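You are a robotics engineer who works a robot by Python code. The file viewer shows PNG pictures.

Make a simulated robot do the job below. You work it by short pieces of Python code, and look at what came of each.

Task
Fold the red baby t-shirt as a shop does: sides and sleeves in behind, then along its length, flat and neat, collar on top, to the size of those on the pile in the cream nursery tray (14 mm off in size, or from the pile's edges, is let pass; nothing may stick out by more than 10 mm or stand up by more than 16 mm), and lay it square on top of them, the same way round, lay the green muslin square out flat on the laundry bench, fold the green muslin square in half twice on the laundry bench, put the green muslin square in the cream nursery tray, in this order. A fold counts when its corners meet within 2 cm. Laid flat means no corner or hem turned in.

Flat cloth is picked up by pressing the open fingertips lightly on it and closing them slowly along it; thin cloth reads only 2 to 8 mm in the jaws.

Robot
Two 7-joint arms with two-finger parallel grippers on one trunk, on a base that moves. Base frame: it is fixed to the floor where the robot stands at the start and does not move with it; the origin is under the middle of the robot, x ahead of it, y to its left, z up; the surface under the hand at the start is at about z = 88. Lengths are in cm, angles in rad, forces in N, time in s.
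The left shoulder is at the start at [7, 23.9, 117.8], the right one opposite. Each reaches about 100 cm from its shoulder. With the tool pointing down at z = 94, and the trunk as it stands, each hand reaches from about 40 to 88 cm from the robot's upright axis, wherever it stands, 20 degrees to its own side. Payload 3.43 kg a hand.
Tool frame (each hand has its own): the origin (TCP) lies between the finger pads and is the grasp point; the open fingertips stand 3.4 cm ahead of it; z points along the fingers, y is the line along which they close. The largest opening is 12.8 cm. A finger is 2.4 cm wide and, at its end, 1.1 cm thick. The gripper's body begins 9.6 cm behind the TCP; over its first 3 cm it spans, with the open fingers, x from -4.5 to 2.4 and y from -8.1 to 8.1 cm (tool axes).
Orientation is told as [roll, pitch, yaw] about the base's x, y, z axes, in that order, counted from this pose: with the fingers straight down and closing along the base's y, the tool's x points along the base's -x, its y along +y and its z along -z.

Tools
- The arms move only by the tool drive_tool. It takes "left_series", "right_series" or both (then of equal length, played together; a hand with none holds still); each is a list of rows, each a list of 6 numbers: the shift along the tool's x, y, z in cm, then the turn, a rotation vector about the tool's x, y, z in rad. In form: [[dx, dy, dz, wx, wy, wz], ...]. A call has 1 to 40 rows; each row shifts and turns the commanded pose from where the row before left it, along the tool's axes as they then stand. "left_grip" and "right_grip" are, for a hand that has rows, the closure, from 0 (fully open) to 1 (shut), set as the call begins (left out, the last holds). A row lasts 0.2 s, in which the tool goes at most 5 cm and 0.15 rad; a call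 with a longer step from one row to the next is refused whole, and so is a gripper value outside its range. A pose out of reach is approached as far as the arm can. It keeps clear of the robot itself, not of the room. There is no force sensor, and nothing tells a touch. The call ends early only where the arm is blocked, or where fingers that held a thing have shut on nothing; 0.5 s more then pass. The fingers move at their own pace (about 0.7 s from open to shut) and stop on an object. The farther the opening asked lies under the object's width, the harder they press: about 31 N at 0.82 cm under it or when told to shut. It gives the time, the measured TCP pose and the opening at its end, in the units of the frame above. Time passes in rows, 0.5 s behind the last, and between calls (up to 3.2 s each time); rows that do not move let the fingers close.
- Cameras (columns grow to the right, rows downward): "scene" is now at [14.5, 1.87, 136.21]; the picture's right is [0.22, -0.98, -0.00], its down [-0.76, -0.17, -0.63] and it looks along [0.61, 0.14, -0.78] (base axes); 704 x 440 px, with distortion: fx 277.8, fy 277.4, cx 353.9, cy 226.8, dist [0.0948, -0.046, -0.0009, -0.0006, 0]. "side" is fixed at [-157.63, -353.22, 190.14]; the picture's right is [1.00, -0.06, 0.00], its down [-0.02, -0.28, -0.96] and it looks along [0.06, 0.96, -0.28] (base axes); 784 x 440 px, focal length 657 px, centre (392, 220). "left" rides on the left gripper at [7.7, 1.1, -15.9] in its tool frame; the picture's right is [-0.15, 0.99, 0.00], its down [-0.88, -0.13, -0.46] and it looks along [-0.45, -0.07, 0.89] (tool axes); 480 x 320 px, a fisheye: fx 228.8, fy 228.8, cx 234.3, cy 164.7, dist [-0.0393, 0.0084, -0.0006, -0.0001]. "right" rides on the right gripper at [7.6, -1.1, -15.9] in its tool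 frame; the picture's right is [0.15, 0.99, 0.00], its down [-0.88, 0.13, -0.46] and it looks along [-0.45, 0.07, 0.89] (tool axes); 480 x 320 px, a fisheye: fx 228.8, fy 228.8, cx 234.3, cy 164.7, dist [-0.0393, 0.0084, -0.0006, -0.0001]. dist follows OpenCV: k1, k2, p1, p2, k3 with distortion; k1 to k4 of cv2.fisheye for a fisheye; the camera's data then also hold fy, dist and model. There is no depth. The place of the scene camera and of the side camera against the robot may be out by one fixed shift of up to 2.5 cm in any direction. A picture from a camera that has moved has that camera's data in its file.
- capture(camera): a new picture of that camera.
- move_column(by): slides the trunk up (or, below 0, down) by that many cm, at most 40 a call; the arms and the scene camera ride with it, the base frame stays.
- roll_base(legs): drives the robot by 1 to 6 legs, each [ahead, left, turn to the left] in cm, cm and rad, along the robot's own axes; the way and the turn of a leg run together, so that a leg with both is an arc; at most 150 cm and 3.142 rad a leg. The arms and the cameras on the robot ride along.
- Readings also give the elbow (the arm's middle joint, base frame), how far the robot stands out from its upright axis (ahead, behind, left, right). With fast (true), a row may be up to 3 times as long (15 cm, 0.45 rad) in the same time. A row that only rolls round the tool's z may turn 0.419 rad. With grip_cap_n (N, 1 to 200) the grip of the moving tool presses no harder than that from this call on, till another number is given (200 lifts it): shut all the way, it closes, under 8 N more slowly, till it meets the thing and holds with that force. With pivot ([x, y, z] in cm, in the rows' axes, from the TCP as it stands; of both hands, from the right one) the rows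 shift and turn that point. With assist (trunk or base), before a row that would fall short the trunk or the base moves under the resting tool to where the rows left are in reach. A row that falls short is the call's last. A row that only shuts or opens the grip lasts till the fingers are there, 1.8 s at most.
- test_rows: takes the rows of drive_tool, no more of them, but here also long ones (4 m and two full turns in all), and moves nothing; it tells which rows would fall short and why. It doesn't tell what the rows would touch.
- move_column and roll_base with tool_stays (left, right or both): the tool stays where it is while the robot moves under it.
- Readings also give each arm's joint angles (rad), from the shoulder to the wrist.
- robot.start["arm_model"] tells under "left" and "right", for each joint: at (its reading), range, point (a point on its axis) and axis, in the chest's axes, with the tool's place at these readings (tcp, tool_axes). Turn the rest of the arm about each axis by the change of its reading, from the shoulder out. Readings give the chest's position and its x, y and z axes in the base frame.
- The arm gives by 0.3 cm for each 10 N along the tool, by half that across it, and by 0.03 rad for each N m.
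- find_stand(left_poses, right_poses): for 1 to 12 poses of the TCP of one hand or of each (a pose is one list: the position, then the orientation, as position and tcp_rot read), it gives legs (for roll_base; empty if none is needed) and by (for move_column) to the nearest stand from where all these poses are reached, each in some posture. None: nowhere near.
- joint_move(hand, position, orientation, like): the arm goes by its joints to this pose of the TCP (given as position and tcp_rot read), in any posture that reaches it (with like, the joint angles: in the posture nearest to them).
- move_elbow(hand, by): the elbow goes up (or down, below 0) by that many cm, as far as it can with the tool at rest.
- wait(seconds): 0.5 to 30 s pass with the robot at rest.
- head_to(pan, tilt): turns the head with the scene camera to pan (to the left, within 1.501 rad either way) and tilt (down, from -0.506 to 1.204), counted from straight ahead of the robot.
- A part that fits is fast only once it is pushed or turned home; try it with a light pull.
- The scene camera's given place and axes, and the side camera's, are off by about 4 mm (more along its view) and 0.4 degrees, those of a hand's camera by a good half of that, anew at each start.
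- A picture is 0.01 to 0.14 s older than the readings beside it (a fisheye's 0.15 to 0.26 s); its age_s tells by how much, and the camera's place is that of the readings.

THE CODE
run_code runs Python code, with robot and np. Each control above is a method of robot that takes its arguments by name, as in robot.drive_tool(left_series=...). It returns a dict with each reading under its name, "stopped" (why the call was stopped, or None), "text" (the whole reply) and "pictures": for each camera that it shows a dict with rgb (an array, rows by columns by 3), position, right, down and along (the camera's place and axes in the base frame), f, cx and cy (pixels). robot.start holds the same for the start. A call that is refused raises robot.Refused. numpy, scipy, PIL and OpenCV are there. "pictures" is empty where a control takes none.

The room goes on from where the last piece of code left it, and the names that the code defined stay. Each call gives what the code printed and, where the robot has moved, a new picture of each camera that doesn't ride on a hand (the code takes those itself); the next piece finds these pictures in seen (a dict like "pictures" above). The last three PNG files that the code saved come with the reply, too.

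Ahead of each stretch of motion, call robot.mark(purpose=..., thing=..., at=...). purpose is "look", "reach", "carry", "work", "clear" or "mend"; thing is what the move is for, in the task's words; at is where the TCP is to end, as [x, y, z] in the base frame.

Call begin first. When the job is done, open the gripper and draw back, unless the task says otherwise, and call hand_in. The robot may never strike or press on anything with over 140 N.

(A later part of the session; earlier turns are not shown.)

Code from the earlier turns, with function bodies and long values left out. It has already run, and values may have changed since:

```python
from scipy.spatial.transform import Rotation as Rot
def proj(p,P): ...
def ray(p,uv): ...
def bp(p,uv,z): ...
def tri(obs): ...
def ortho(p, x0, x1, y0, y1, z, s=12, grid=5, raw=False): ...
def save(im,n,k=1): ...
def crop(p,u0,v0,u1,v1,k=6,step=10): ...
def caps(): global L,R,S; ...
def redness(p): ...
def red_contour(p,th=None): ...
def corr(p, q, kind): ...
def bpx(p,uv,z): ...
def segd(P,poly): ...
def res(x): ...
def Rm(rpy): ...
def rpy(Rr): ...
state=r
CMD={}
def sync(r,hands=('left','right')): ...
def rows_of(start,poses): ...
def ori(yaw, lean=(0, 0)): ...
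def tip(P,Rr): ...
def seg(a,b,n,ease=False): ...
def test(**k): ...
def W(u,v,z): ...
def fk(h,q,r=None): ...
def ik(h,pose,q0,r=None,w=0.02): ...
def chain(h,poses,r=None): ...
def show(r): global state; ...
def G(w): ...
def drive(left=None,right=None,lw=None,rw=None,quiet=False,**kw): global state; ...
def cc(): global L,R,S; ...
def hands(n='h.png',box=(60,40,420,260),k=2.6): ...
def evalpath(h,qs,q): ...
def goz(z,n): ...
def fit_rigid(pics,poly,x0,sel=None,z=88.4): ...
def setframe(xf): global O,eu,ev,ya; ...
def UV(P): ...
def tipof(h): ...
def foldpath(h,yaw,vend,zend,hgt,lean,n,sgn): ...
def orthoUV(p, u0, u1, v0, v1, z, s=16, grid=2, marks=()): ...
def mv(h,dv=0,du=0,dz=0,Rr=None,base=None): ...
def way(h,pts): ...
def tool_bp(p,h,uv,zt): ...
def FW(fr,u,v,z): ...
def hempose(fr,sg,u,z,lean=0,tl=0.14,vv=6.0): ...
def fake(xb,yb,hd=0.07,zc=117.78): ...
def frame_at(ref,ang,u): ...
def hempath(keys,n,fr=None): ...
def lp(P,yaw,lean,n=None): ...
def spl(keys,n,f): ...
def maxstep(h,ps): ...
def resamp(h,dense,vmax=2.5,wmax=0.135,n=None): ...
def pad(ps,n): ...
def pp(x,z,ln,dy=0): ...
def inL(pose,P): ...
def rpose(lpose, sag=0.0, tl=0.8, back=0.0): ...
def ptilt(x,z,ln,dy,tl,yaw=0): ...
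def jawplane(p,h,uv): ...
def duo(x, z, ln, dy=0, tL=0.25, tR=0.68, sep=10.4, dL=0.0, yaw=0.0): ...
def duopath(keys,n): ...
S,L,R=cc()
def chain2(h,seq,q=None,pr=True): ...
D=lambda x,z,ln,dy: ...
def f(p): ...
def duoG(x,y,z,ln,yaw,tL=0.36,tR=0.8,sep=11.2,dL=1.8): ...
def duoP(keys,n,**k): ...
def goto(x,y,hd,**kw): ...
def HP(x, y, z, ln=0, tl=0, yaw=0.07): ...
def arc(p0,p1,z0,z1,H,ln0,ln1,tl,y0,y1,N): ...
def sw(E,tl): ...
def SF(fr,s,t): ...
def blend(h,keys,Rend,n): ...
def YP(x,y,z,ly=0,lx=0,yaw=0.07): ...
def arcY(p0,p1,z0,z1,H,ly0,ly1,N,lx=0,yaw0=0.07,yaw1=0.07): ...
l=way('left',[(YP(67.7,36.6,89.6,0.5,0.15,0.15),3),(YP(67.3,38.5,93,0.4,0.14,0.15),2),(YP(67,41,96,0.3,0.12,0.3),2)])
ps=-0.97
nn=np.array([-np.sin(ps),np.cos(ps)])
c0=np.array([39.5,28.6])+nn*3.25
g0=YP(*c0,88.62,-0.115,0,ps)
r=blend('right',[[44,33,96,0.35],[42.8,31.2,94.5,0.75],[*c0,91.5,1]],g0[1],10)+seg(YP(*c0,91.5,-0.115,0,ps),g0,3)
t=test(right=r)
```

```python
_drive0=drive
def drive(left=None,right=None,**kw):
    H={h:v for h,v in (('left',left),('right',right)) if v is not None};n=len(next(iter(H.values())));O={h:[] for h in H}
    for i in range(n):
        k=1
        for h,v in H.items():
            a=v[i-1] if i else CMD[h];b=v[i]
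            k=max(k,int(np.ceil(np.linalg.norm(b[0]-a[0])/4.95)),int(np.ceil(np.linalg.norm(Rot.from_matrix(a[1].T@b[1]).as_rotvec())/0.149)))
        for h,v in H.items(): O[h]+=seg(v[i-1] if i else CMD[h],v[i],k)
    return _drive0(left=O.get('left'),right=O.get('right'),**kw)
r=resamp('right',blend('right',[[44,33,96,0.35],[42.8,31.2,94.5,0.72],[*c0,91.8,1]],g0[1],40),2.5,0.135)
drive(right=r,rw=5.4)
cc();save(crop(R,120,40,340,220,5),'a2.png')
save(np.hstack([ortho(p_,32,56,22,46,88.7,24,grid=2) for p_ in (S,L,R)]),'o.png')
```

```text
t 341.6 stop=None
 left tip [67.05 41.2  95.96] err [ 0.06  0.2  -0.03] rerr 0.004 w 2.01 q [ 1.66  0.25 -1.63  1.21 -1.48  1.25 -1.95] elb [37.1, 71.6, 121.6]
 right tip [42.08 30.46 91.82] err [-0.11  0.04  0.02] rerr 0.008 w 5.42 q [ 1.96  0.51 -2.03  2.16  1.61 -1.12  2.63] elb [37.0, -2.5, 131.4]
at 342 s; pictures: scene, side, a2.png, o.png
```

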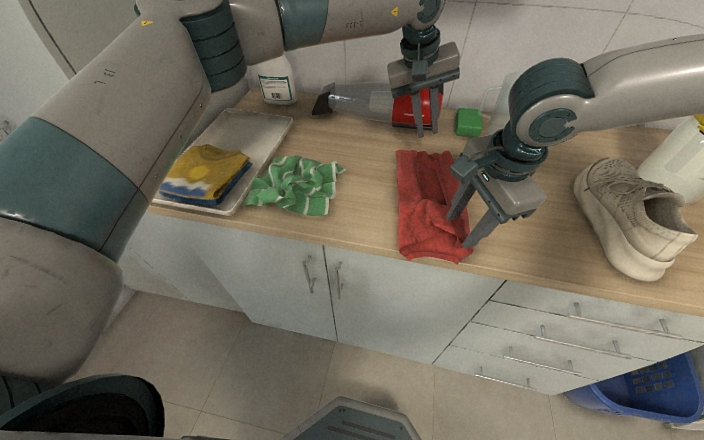

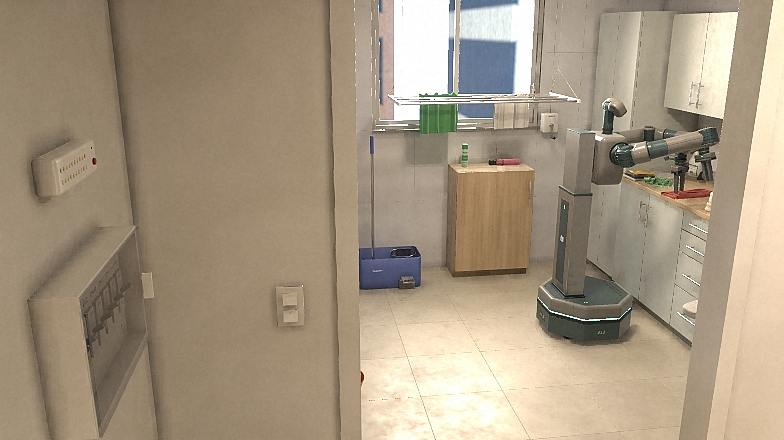

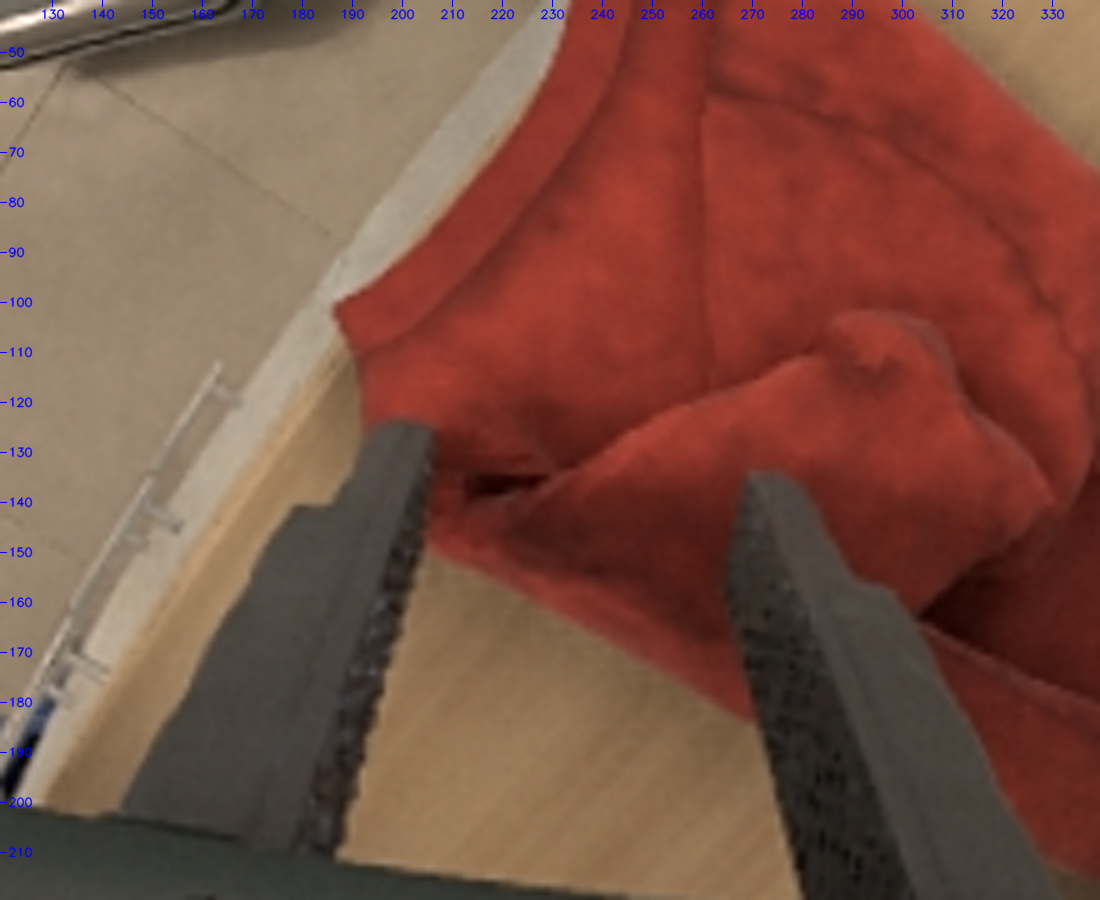

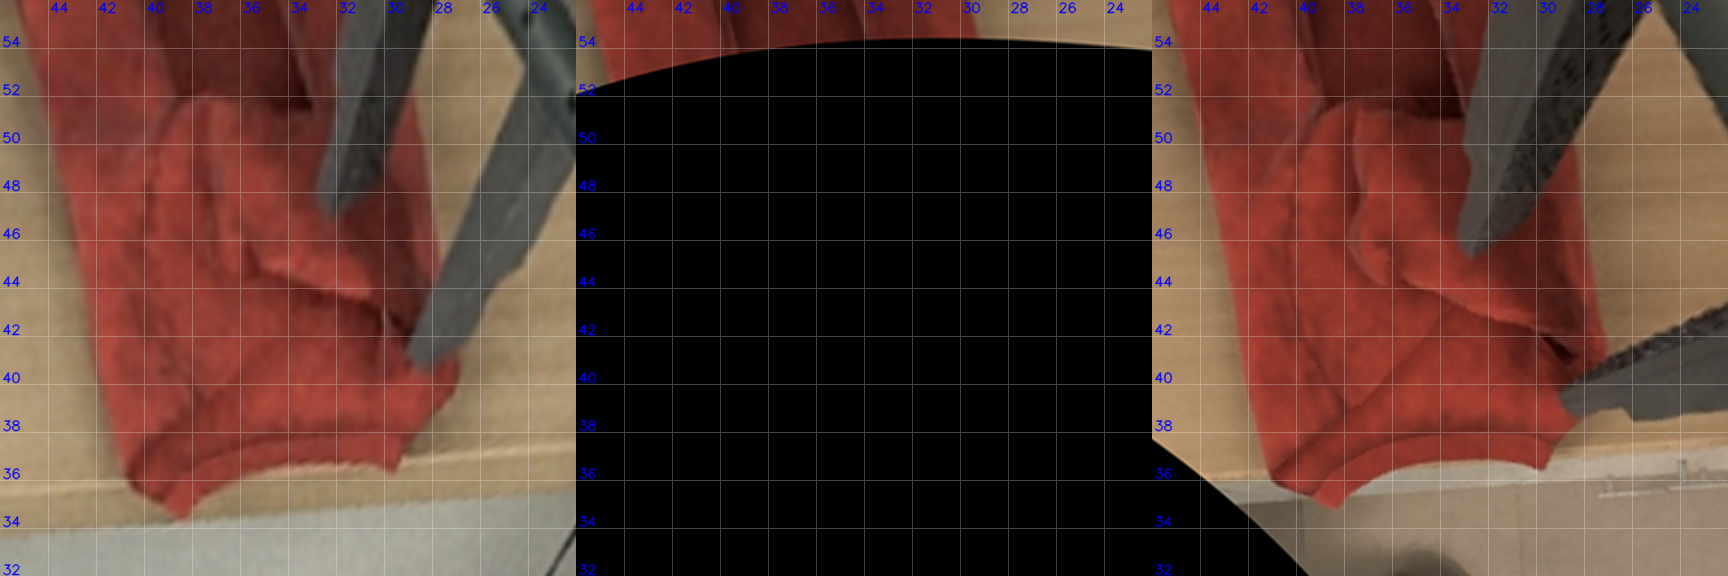

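```python
c0=np.array([39.4,28.3])+nn*3.25
g0=YP(*c0,88.62,-0.115,0,ps)
drive(right=seg(CMD['right'],g0,3))
drive(right=way('right',[(YP(c0[0]+0.15,c0[1]+0.1,88.6,-0.085,0,ps+0.3),3)]),rw=8.2)
r=way('right',[(YP(c0[0]+0.15,c0[1]+0.1,91,-0.08,0,ps+0.3),1),(YP(c0[0]+4,c0[1]-1,96,-0.08,0,ps+0.85),4)])
drive(right=r,quiet=True)
cc();save(crop(R,120,20,360,220,4),'a2.png')
save(np.hstack([ortho(p_,32,74,22,50,88.7,18,grid=2) for p_ in (S,L,R)]),'o.png')
```

```text
t 342.7 stop=None
 left tip [67.06 41.21 95.95] err [ 0.07  0.21 -0.04] rerr 0.004 w 2.01 q [ 1.66  0.25 -1.63  1.21 -1.48  1.25 -1.95] elb [37.1, 71.6, 121.6]
 right tip [41.99 30.19 88.73] err [-0.1   0.07  0.11] rerr 0.006 w 5.42 q [ 1.92  0.5  -2.07  2.16  1.54 -1.09  2.66] elb [37.7, -2.2, 129.7]
t 343.8 stop=None
 left tip [67.06 41.21 95.95] err [ 0.07  0.21 -0.04] rerr 0.004 w 2.01 q [ 1.66  0.25 -1.63  1.21 -1.48  1.25 -1.95] elb [37.1, 71.6, 121.6]
 right tip [42.16 30.28 88.67] err [-0.08  0.06  0.07] rerr 0.005 w 8.21 q [ 1.9   0.51 -2.05  2.12  1.59 -1.1   2.3 ] elb [37.8, -2.4, 129.2]
at 346 s; pictures: scene, side, a2.png, o.png
```

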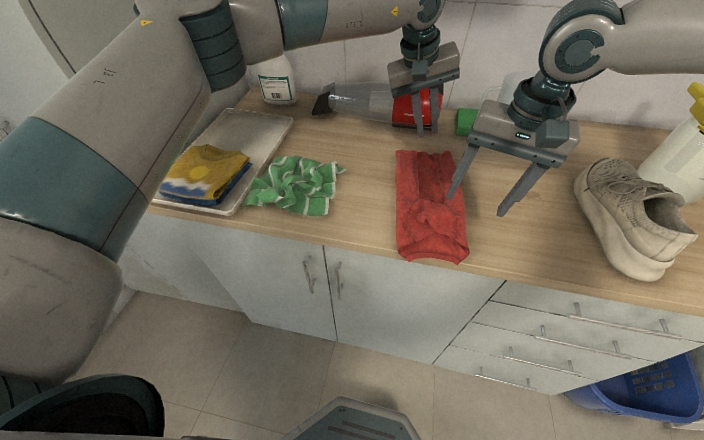

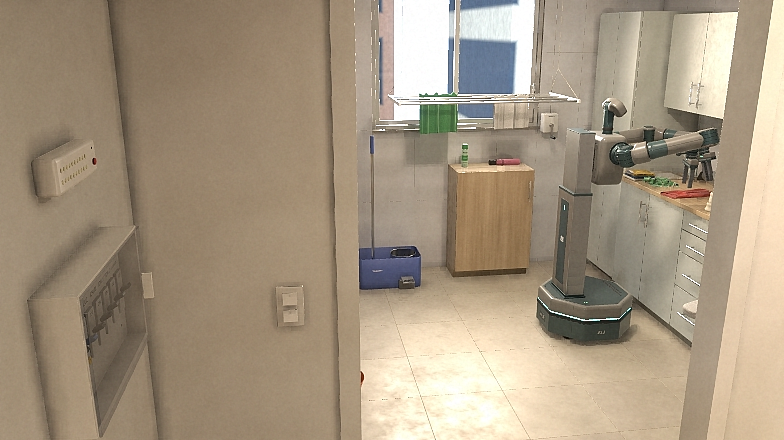

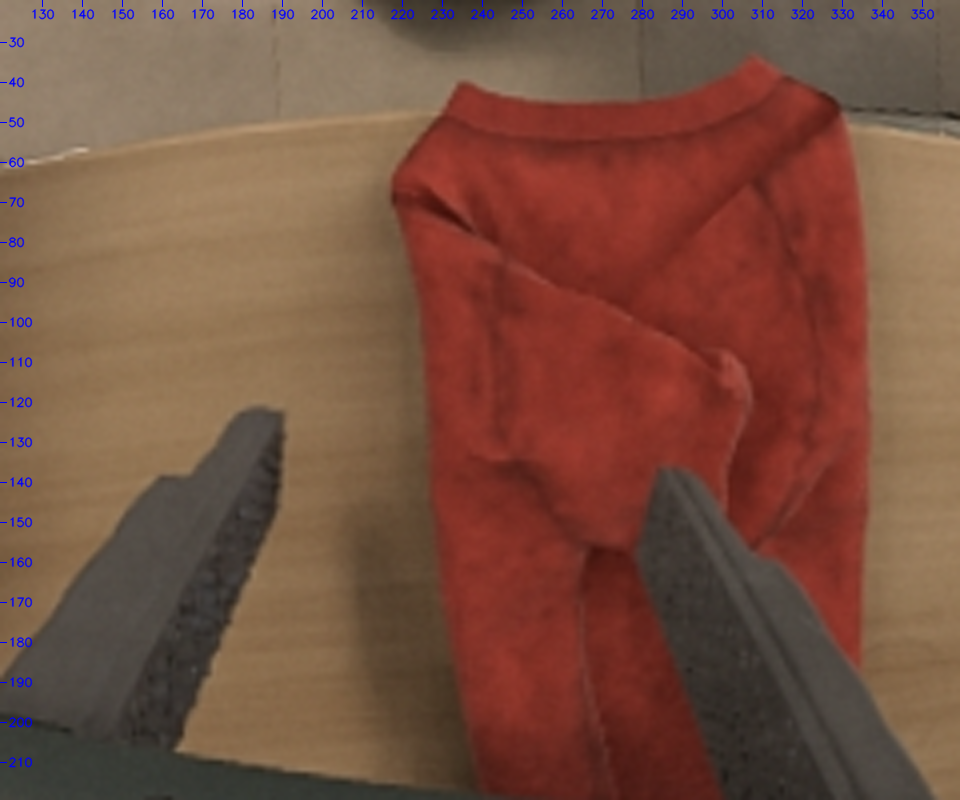

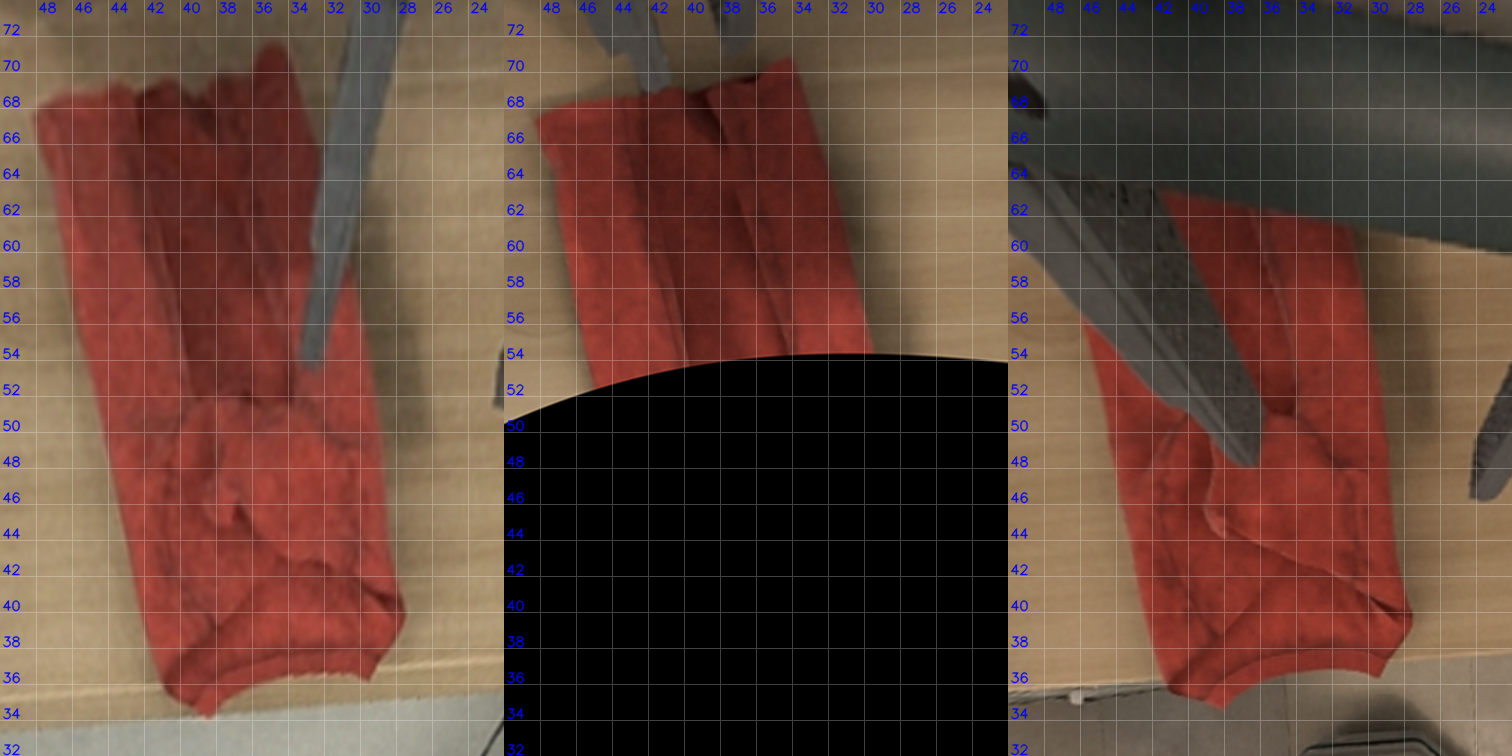

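```python
hd=0.22;e=np.array([np.cos(hd),np.sin(hd)]);n=np.array([-e[1],e[0]]);p=np.array([55.4,32.3])
r=resamp('right',blend('right',[[50,29.5,96.5,0.4],[54,31,95,0.78],[*p,91.5,1]],HP(0,0,0,0,0,hd)[1],40),2.5,0.14)
l=resamp('left',blend('left',[[66.5,45,97,0.4],[65.5,48,97,0.75],[65,48.5,96,1]],HP(0,0,0,0,0.2,hd)[1],40),2.5,0.14,n=len(r))
t=test(left=l,right=r)
drive(left=l,right=r,lw=4.0,rw=4.0,grip_cap_n=200)
assert abs(state['right_gripper_width']-4)<0.3
r=way('right',[(HP(*p,88.7,0,0,hd),3),(HP(*p,88.7,0,0,hd),1),(HP(*(p+1.9*n),88.7,0,0,hd),3),(HP(*(p+1.9*n),88.7,0,0,hd),1),(HP(*(p+1.9*n),91.5,0,-0.03,hd),1),(HP(61,34.5,94.5,0,-0.12,hd),2),(HP(67.2,35.2,93,0,-0.17,hd),3)])
l=[CMD['left']]*9+seg(CMD['left'],HP(65.1,46.0,93,0,0.17,hd),5)
t=test(left=l,right=r)
if 'every row' in t['text']: drive(left=l,right=r)
cc();hands('h.png',(60,0,420,240),2.2)
save(np.hstack([ortho(p_,32,74,22,50,88.7,18,grid=2) for p_ in (S,L,R)]),'o.png')
```

```text
every row is in reach
t 350.4 stop=None
 left tip [65.01 48.71 95.93] err [ 0.01  0.21 -0.07] rerr 0.001 w 4.00 q [ 1.7   0.31 -1.7   1.14 -1.3   1.38 -0.63] elb [36.1, 74.1, 123.2]
 right tip [55.33 32.42 91.58] err [-0.07  0.14  0.08] rerr 0.005 w 3.96 q [ 1.75  0.4  -1.82  1.58  1.73 -1.4  -0.57] elb [40.4, 2.3, 124.4]
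every row is in reach
t 353.9 stop=None
 left tip [65.04 46.21 93.03] err [-0.05  0.22  0.03] rerr 0.002 w 4.00 q [ 1.68  0.25 -1.73  1.11 -1.33  1.36 -0.6 ] elb [37.0, 71.7, 121.9]
 right tip [67.02 35.34 93.12] err [-0.18  0.16  0.12] rerr 0.007 w 3.96 q [ 1.66  0.25 -1.72  1.    1.85 -1.43 -1.  ] elb [41.9, 8.9, 121.5]
at 354 s; pictures: scene, side, h.png, o.png
```

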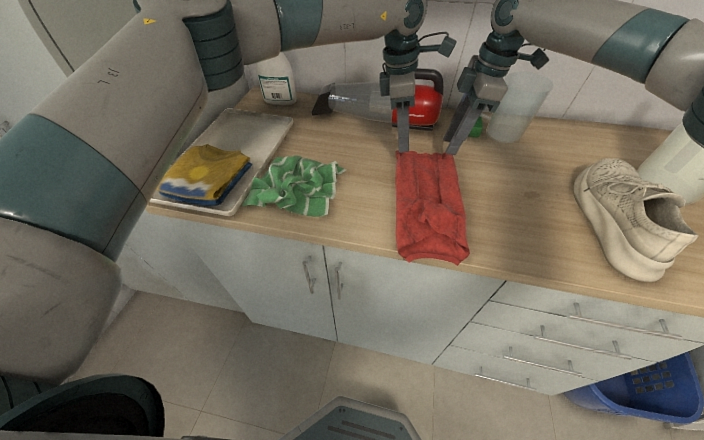

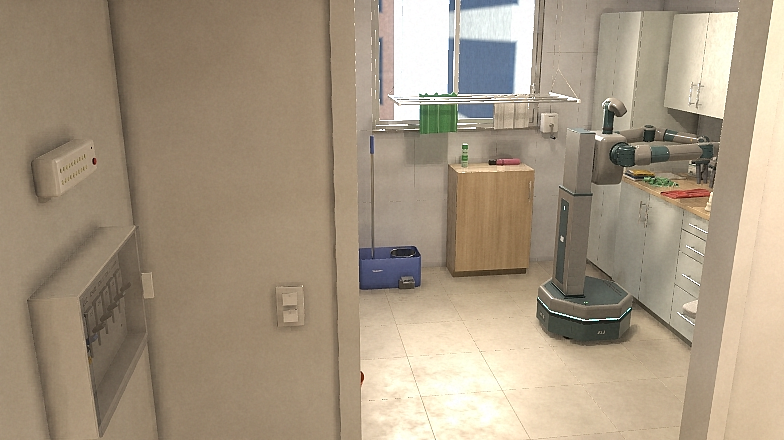

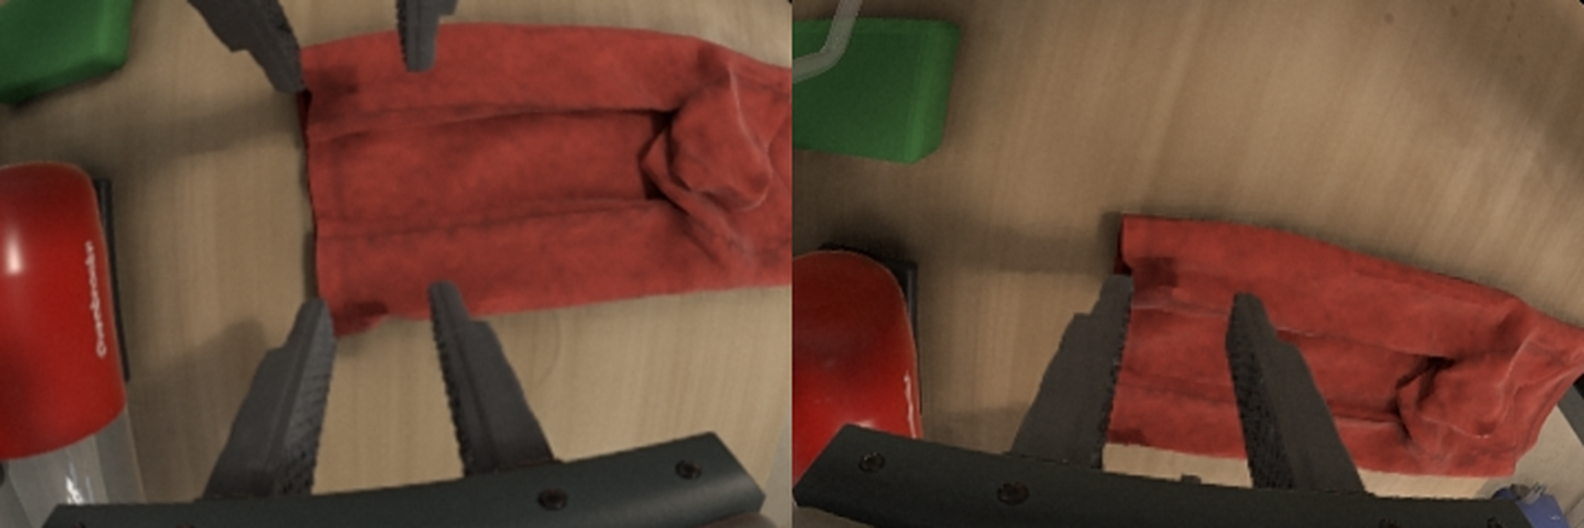

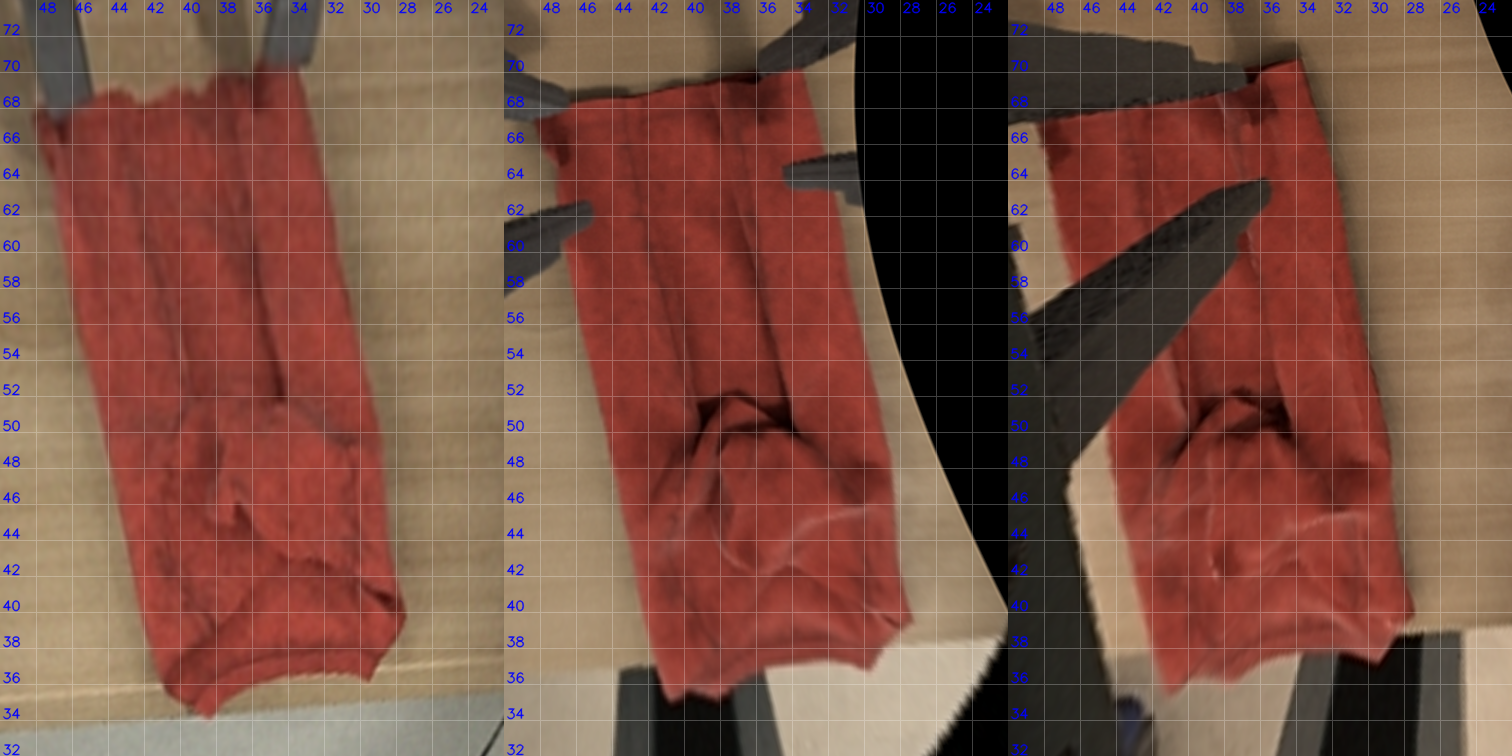

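```python
hd=0.2
PL,PR=np.array([65.35,45.65]),np.array([67.35,34.85])
gl,gr=HP(*PL,88.3,0,0.17,hd),HP(*PR,88.3,0,-0.17,hd)
robot.mark(purpose='work',thing='red baby t-shirt',at=[float(v) for v in gl[0]])
drive(left=way('left',[(HP(*PL,90,0,0.17,hd),2),(gl,2)]),right=way('right',[(HP(*PR,90,0,-0.17,hd),2),(gr,2)]))
drive(left=[gl]*10,right=[gr]*10,lw=0,rw=0,grip_cap_n=7)
drive(left=way('left',[(HP(*(PL-0.3*e),91,0.05,0.17,hd),2)]),right=way('right',[(HP(*(PR-0.3*e),91,0.05,-0.17,hd),2)]),lw=0,rw=0,grip_cap_n=12)
cc();hands('h.png',(60,0,420,240),2.2)
save(np.hstack([ortho(p_,32,74,22,50,88.7,18,grid=2) for p_ in (S,L,R)]),'o.png')
```

```text
t 355.2 stop=None
 left tip [65.33 45.85 88.55] err [-0.02  0.22  0.25] rerr 0.004 w 4.00 q [ 1.61  0.24 -1.74  1.08 -1.36  1.31 -0.64] elb [37.4, 70.9, 119.2]
 right tip [67.27 34.99 88.66] err [-0.08  0.16  0.36] rerr 0.009 w 3.94 q [ 1.6   0.25 -1.72  0.99  1.8  -1.37 -0.99] elb [42.0, 8.8, 118.8]
t 359.5 stop=None
 left tip [65.35 45.87 88.53] err [-0.01  0.23  0.23] rerr 0.003 w 0.89 q [ 1.61  0.24 -1.74  1.08 -1.36  1.31 -0.64] elb [37.4, 71.0, 119.2]
 right tip [67.36 35.   88.66] err [0.01 0.15 0.36] rerr 0.002 w 0.85 q [ 1.6   0.25 -1.73  0.98  1.82 -1.37 -1.  ] elb [42.0, 8.8, 118.9]
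t 360.7 stop=None
 left tip [65.11 45.82 90.9 ] err [ 0.08  0.23 -0.1 ] rerr 0.009 w 0.57 q [ 1.65  0.26 -1.74  1.16 -1.39  1.3  -0.58] elb [37.0, 72.0, 120.9]
 right tip [66.98 34.94 91.06] err [-0.07  0.17  0.06] rerr 0.007 w 0.48 q [ 1.64  0.3  -1.72  1.1   1.79 -1.35 -0.93] elb [41.7, 6.9, 120.5]
at 361 s; pictures: scene, side, h.png, o.png
```

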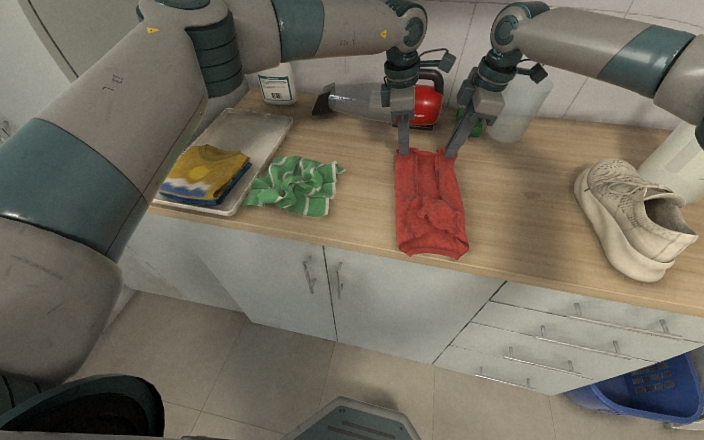

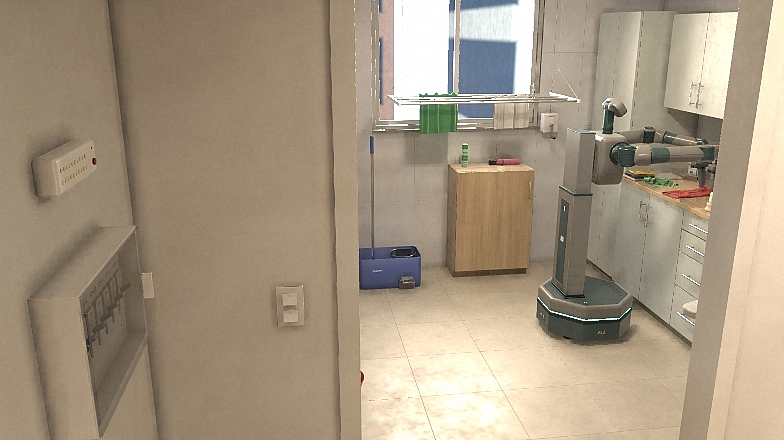

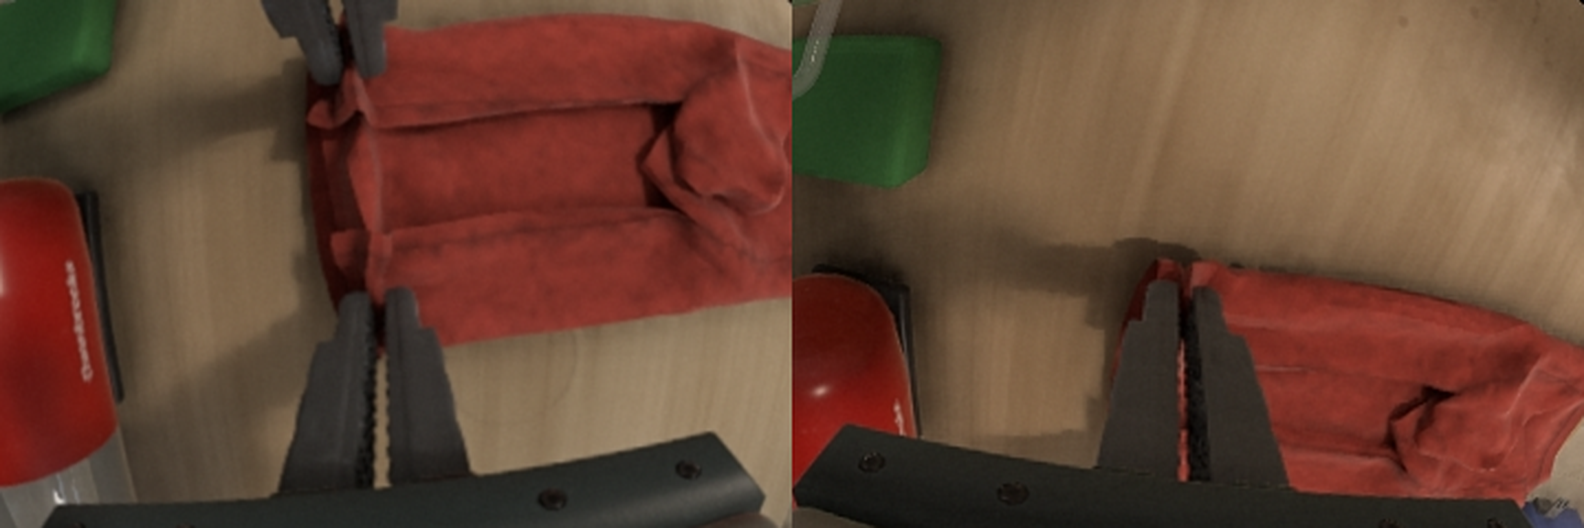

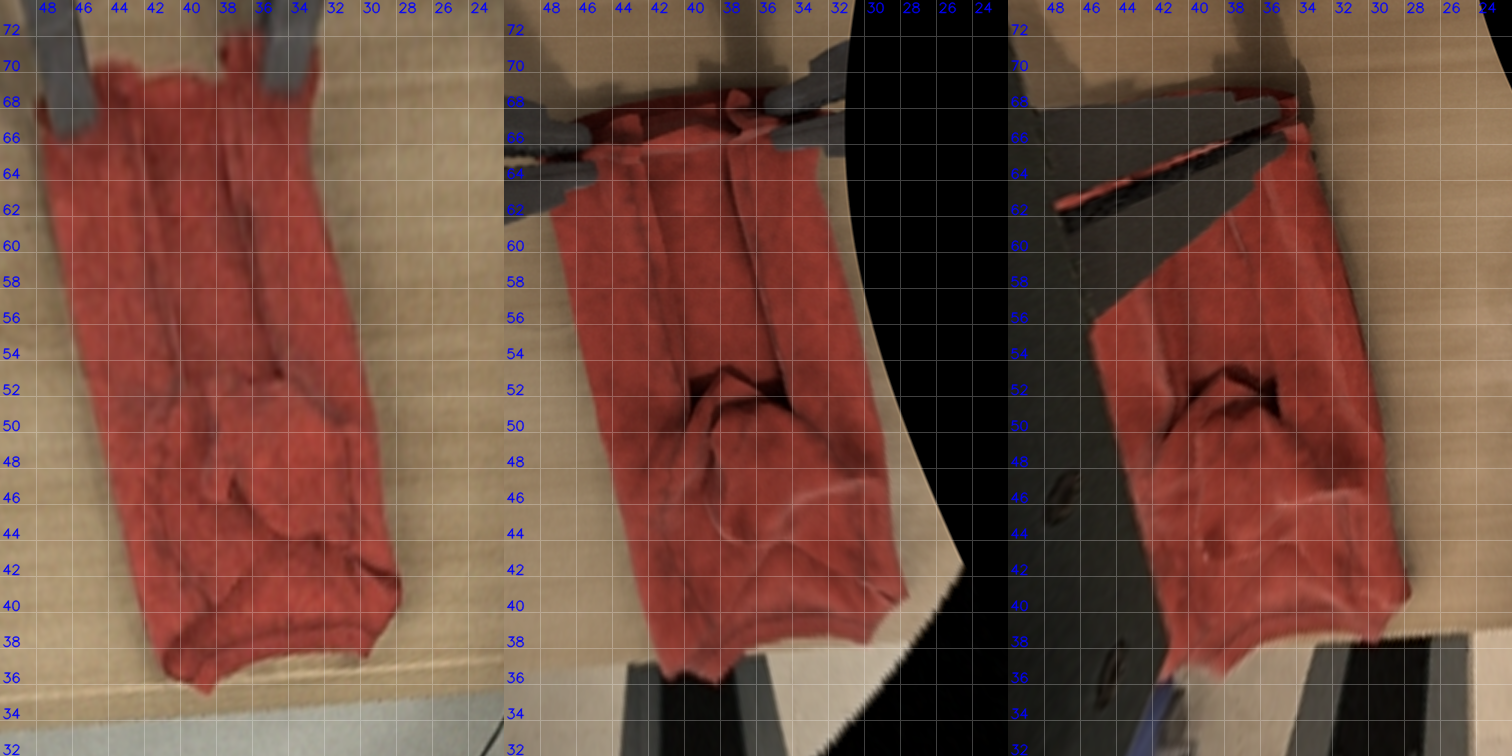

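```python
O=np.array([37.0,41.2]);hd=0.21;e=np.array([np.cos(hd),np.sin(hd)]);n=np.array([-e[1],e[0]])
def SW(s,w): return O+s*e-w*n
pl=tipof('left')[:2];pr=tipof('right')[:2]
print((pl-O)@e,-(pl-O)@n,(pr-O)@e,-(pr-O)@n)
wl,wr=-(pl-O)@n-0.1,-(pr-O)@n-0.1
l=arc(pl,SW(7.2,wl),91,90.9,7.6,0.05,0.7,0.17,0.2,hd,15);r=arc(pr,SW(7.0,wr),91,90.9,7.6,0.05,0.7,-0.17,0.2,hd,15)
t=test(left=l,right=r)
if 'every row' in t['text']:
    robot.mark(purpose='work',thing='red baby t-shirt',at=[float(v) for v in l[-1][0]])
    drive(left=l,right=r)
cc();hands('h.png',(60,0,420,240),2.2)
save(np.hstack([ortho(p_,32,62,22,50,89,20,grid=2) for p_ in (S,L,R)]),'o.png')
```

```text
28.354837986619742 1.5606005401147123 28.059532897730165 12.54025421882771
every row is in reach
t 364.9 stop=None
 left tip [44.38 41.49 90.84] err [ 0.04  0.22 -0.04] rerr 0.006 w 0.54 q [ 1.77  0.25 -1.99  2.35 -2.35  1.51  0.74] elb [36.6, 71.7, 124.9]
 right tip [46.36 30.58 90.96] err [-0.08  0.08  0.06] rerr 0.004 w 0.46 q [ 1.63  0.72 -1.88  2.46  0.64 -1.28  0.18] elb [35.5, -10.0, 118.9]
at 365 s; pictures: scene, side, h.png, o.png
```

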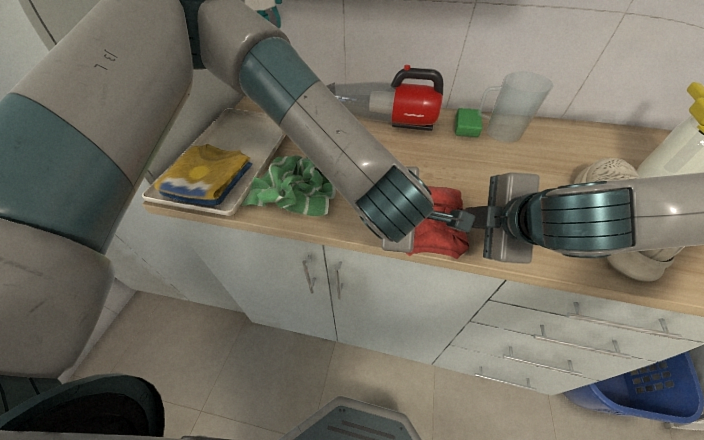

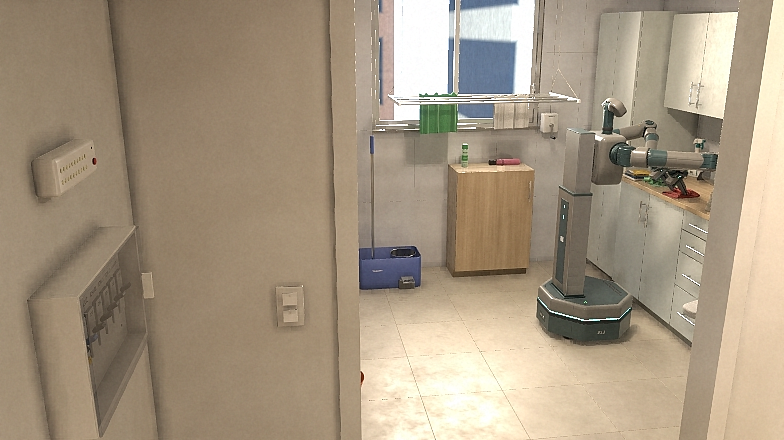

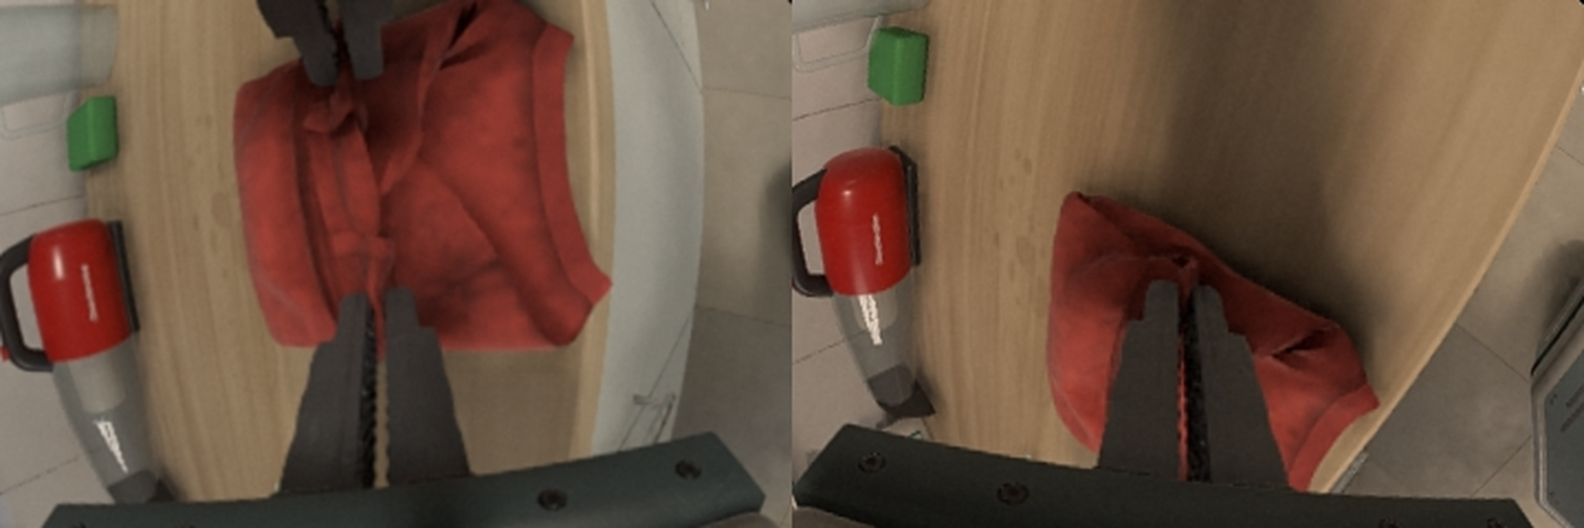

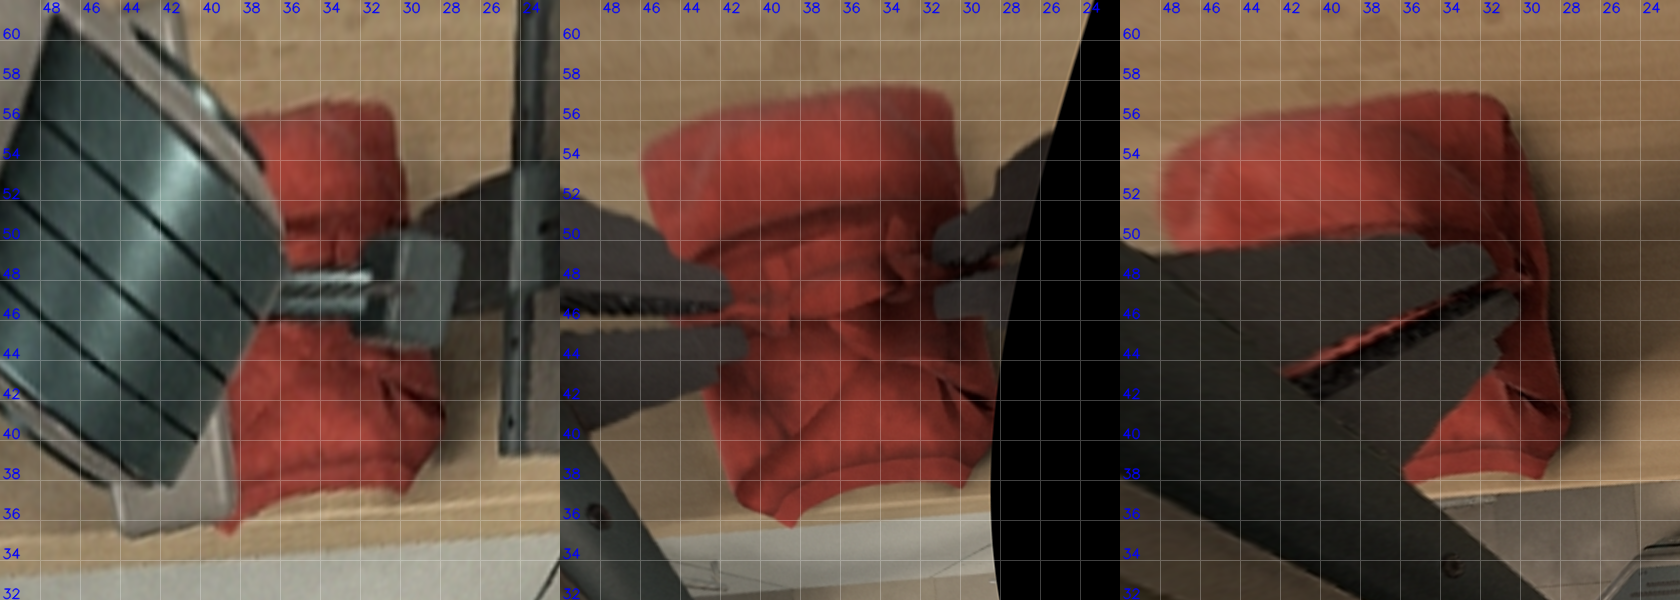

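```python
def sweep(w,tl,ds):
    K=[(6.5,90.5,0.45,2),(5.0,89.8,0.22,2),(-1.6,89.65,0.12,6),(-2.2,92,0.12,1),(0,96,0.1,2)]
    return [(HP(*SW(s+ds,w),z,ln,tl,hd),k) for s,z,ln,k in K]
l0=[HP(*SW(7.2,wl),91.2,0.68,0.17,hd)];r0=[HP(*SW(7.0,wr),91.2,0.68,-0.17,hd)]
drive(left=l0,right=r0,lw=2.2,rw=2.2,quiet=True)
l=way('left',sweep(wl,0.17,0));r=way('right',sweep(wr,-0.17,0))
t=test(left=l,right=r)
if 'every row' in t['text']: drive(left=l,right=r)
cc();hands('h.png',(60,0,420,240),2.2)
save(np.hstack([ortho(p_,30,60,22,50,89.2,20,grid=2) for p_ in (S,L,R)]),'o.png')
```

```text
every row is in reach
t 369.1 stop=None
 left tip [37.25 40.01 95.98] err [-0.06  0.25 -0.02] rerr 0.004 w 2.23 q [ 1.86  0.39 -1.76  2.2  -1.55  1.23  0.36] elb [33.7, 77.2, 129.2]
 right tip [39.51 29.11 96.04] err [-0.09  0.09  0.05] rerr 0.006 w 2.16 q [ 1.88  0.69 -1.8   2.24  1.66 -1.23 -0.18] elb [34.7, -9.1, 127.8]
at 369 s; pictures: scene, side, h.png, o.png
```

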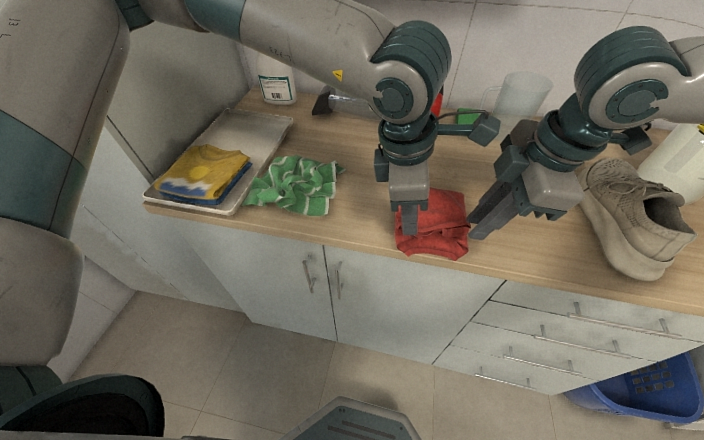

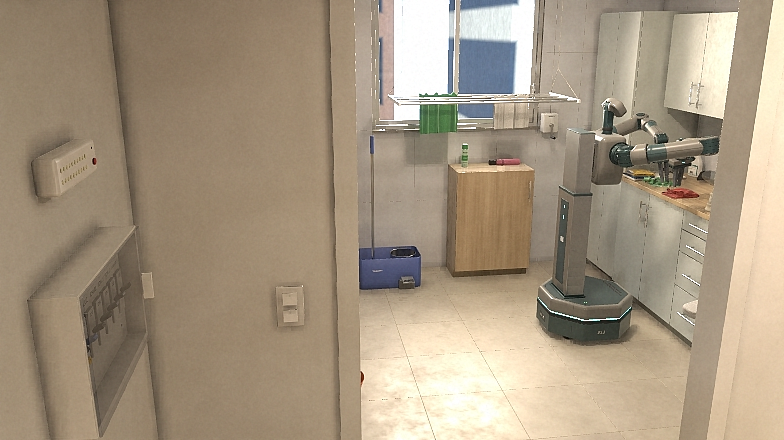

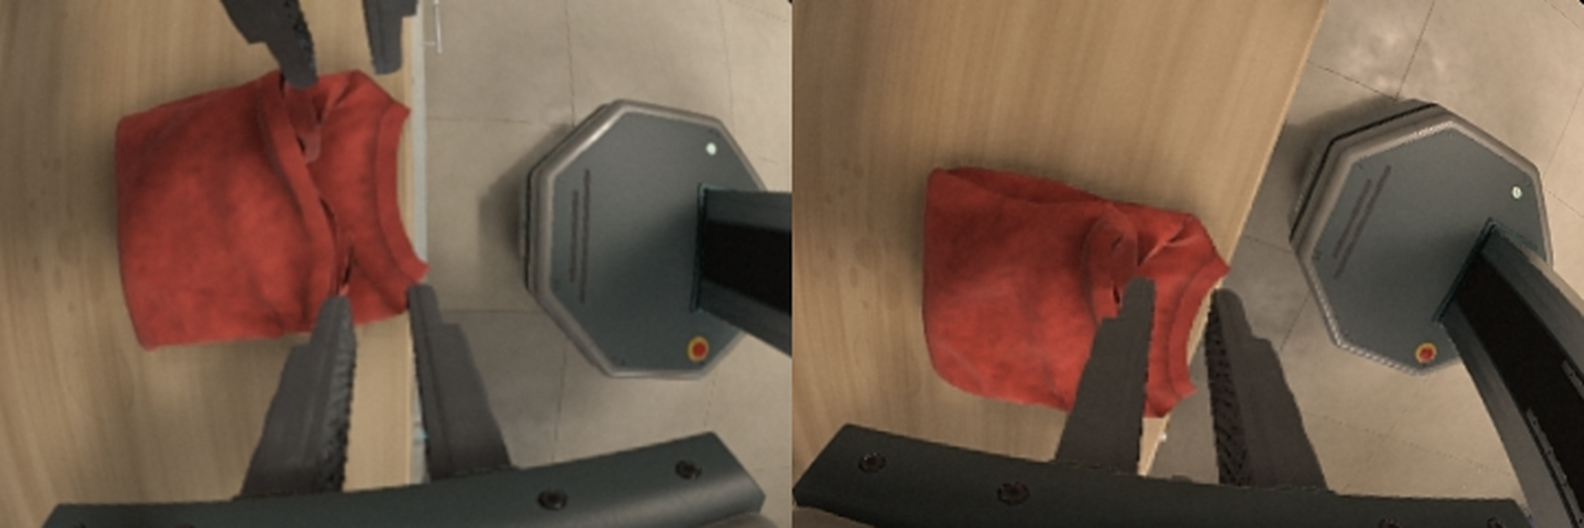

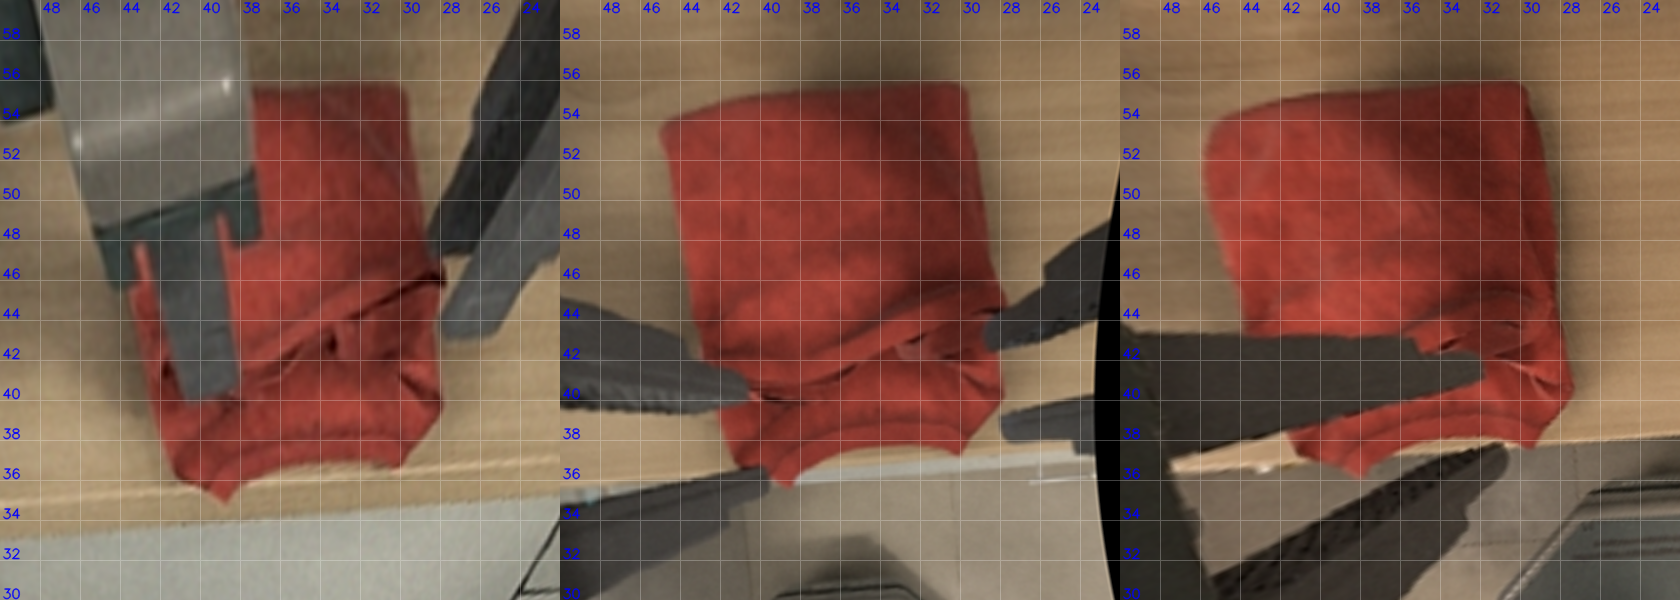

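```python
save(crop(L,160,15,270,170,7),'a1.png');save(crop(R,175,75,270,200,8),'a2.png');save(crop(S,388,180,480,268,11),'a3.png')
```

```text
at 369 s; pictures: a1.png, a2.png, a3.png
```

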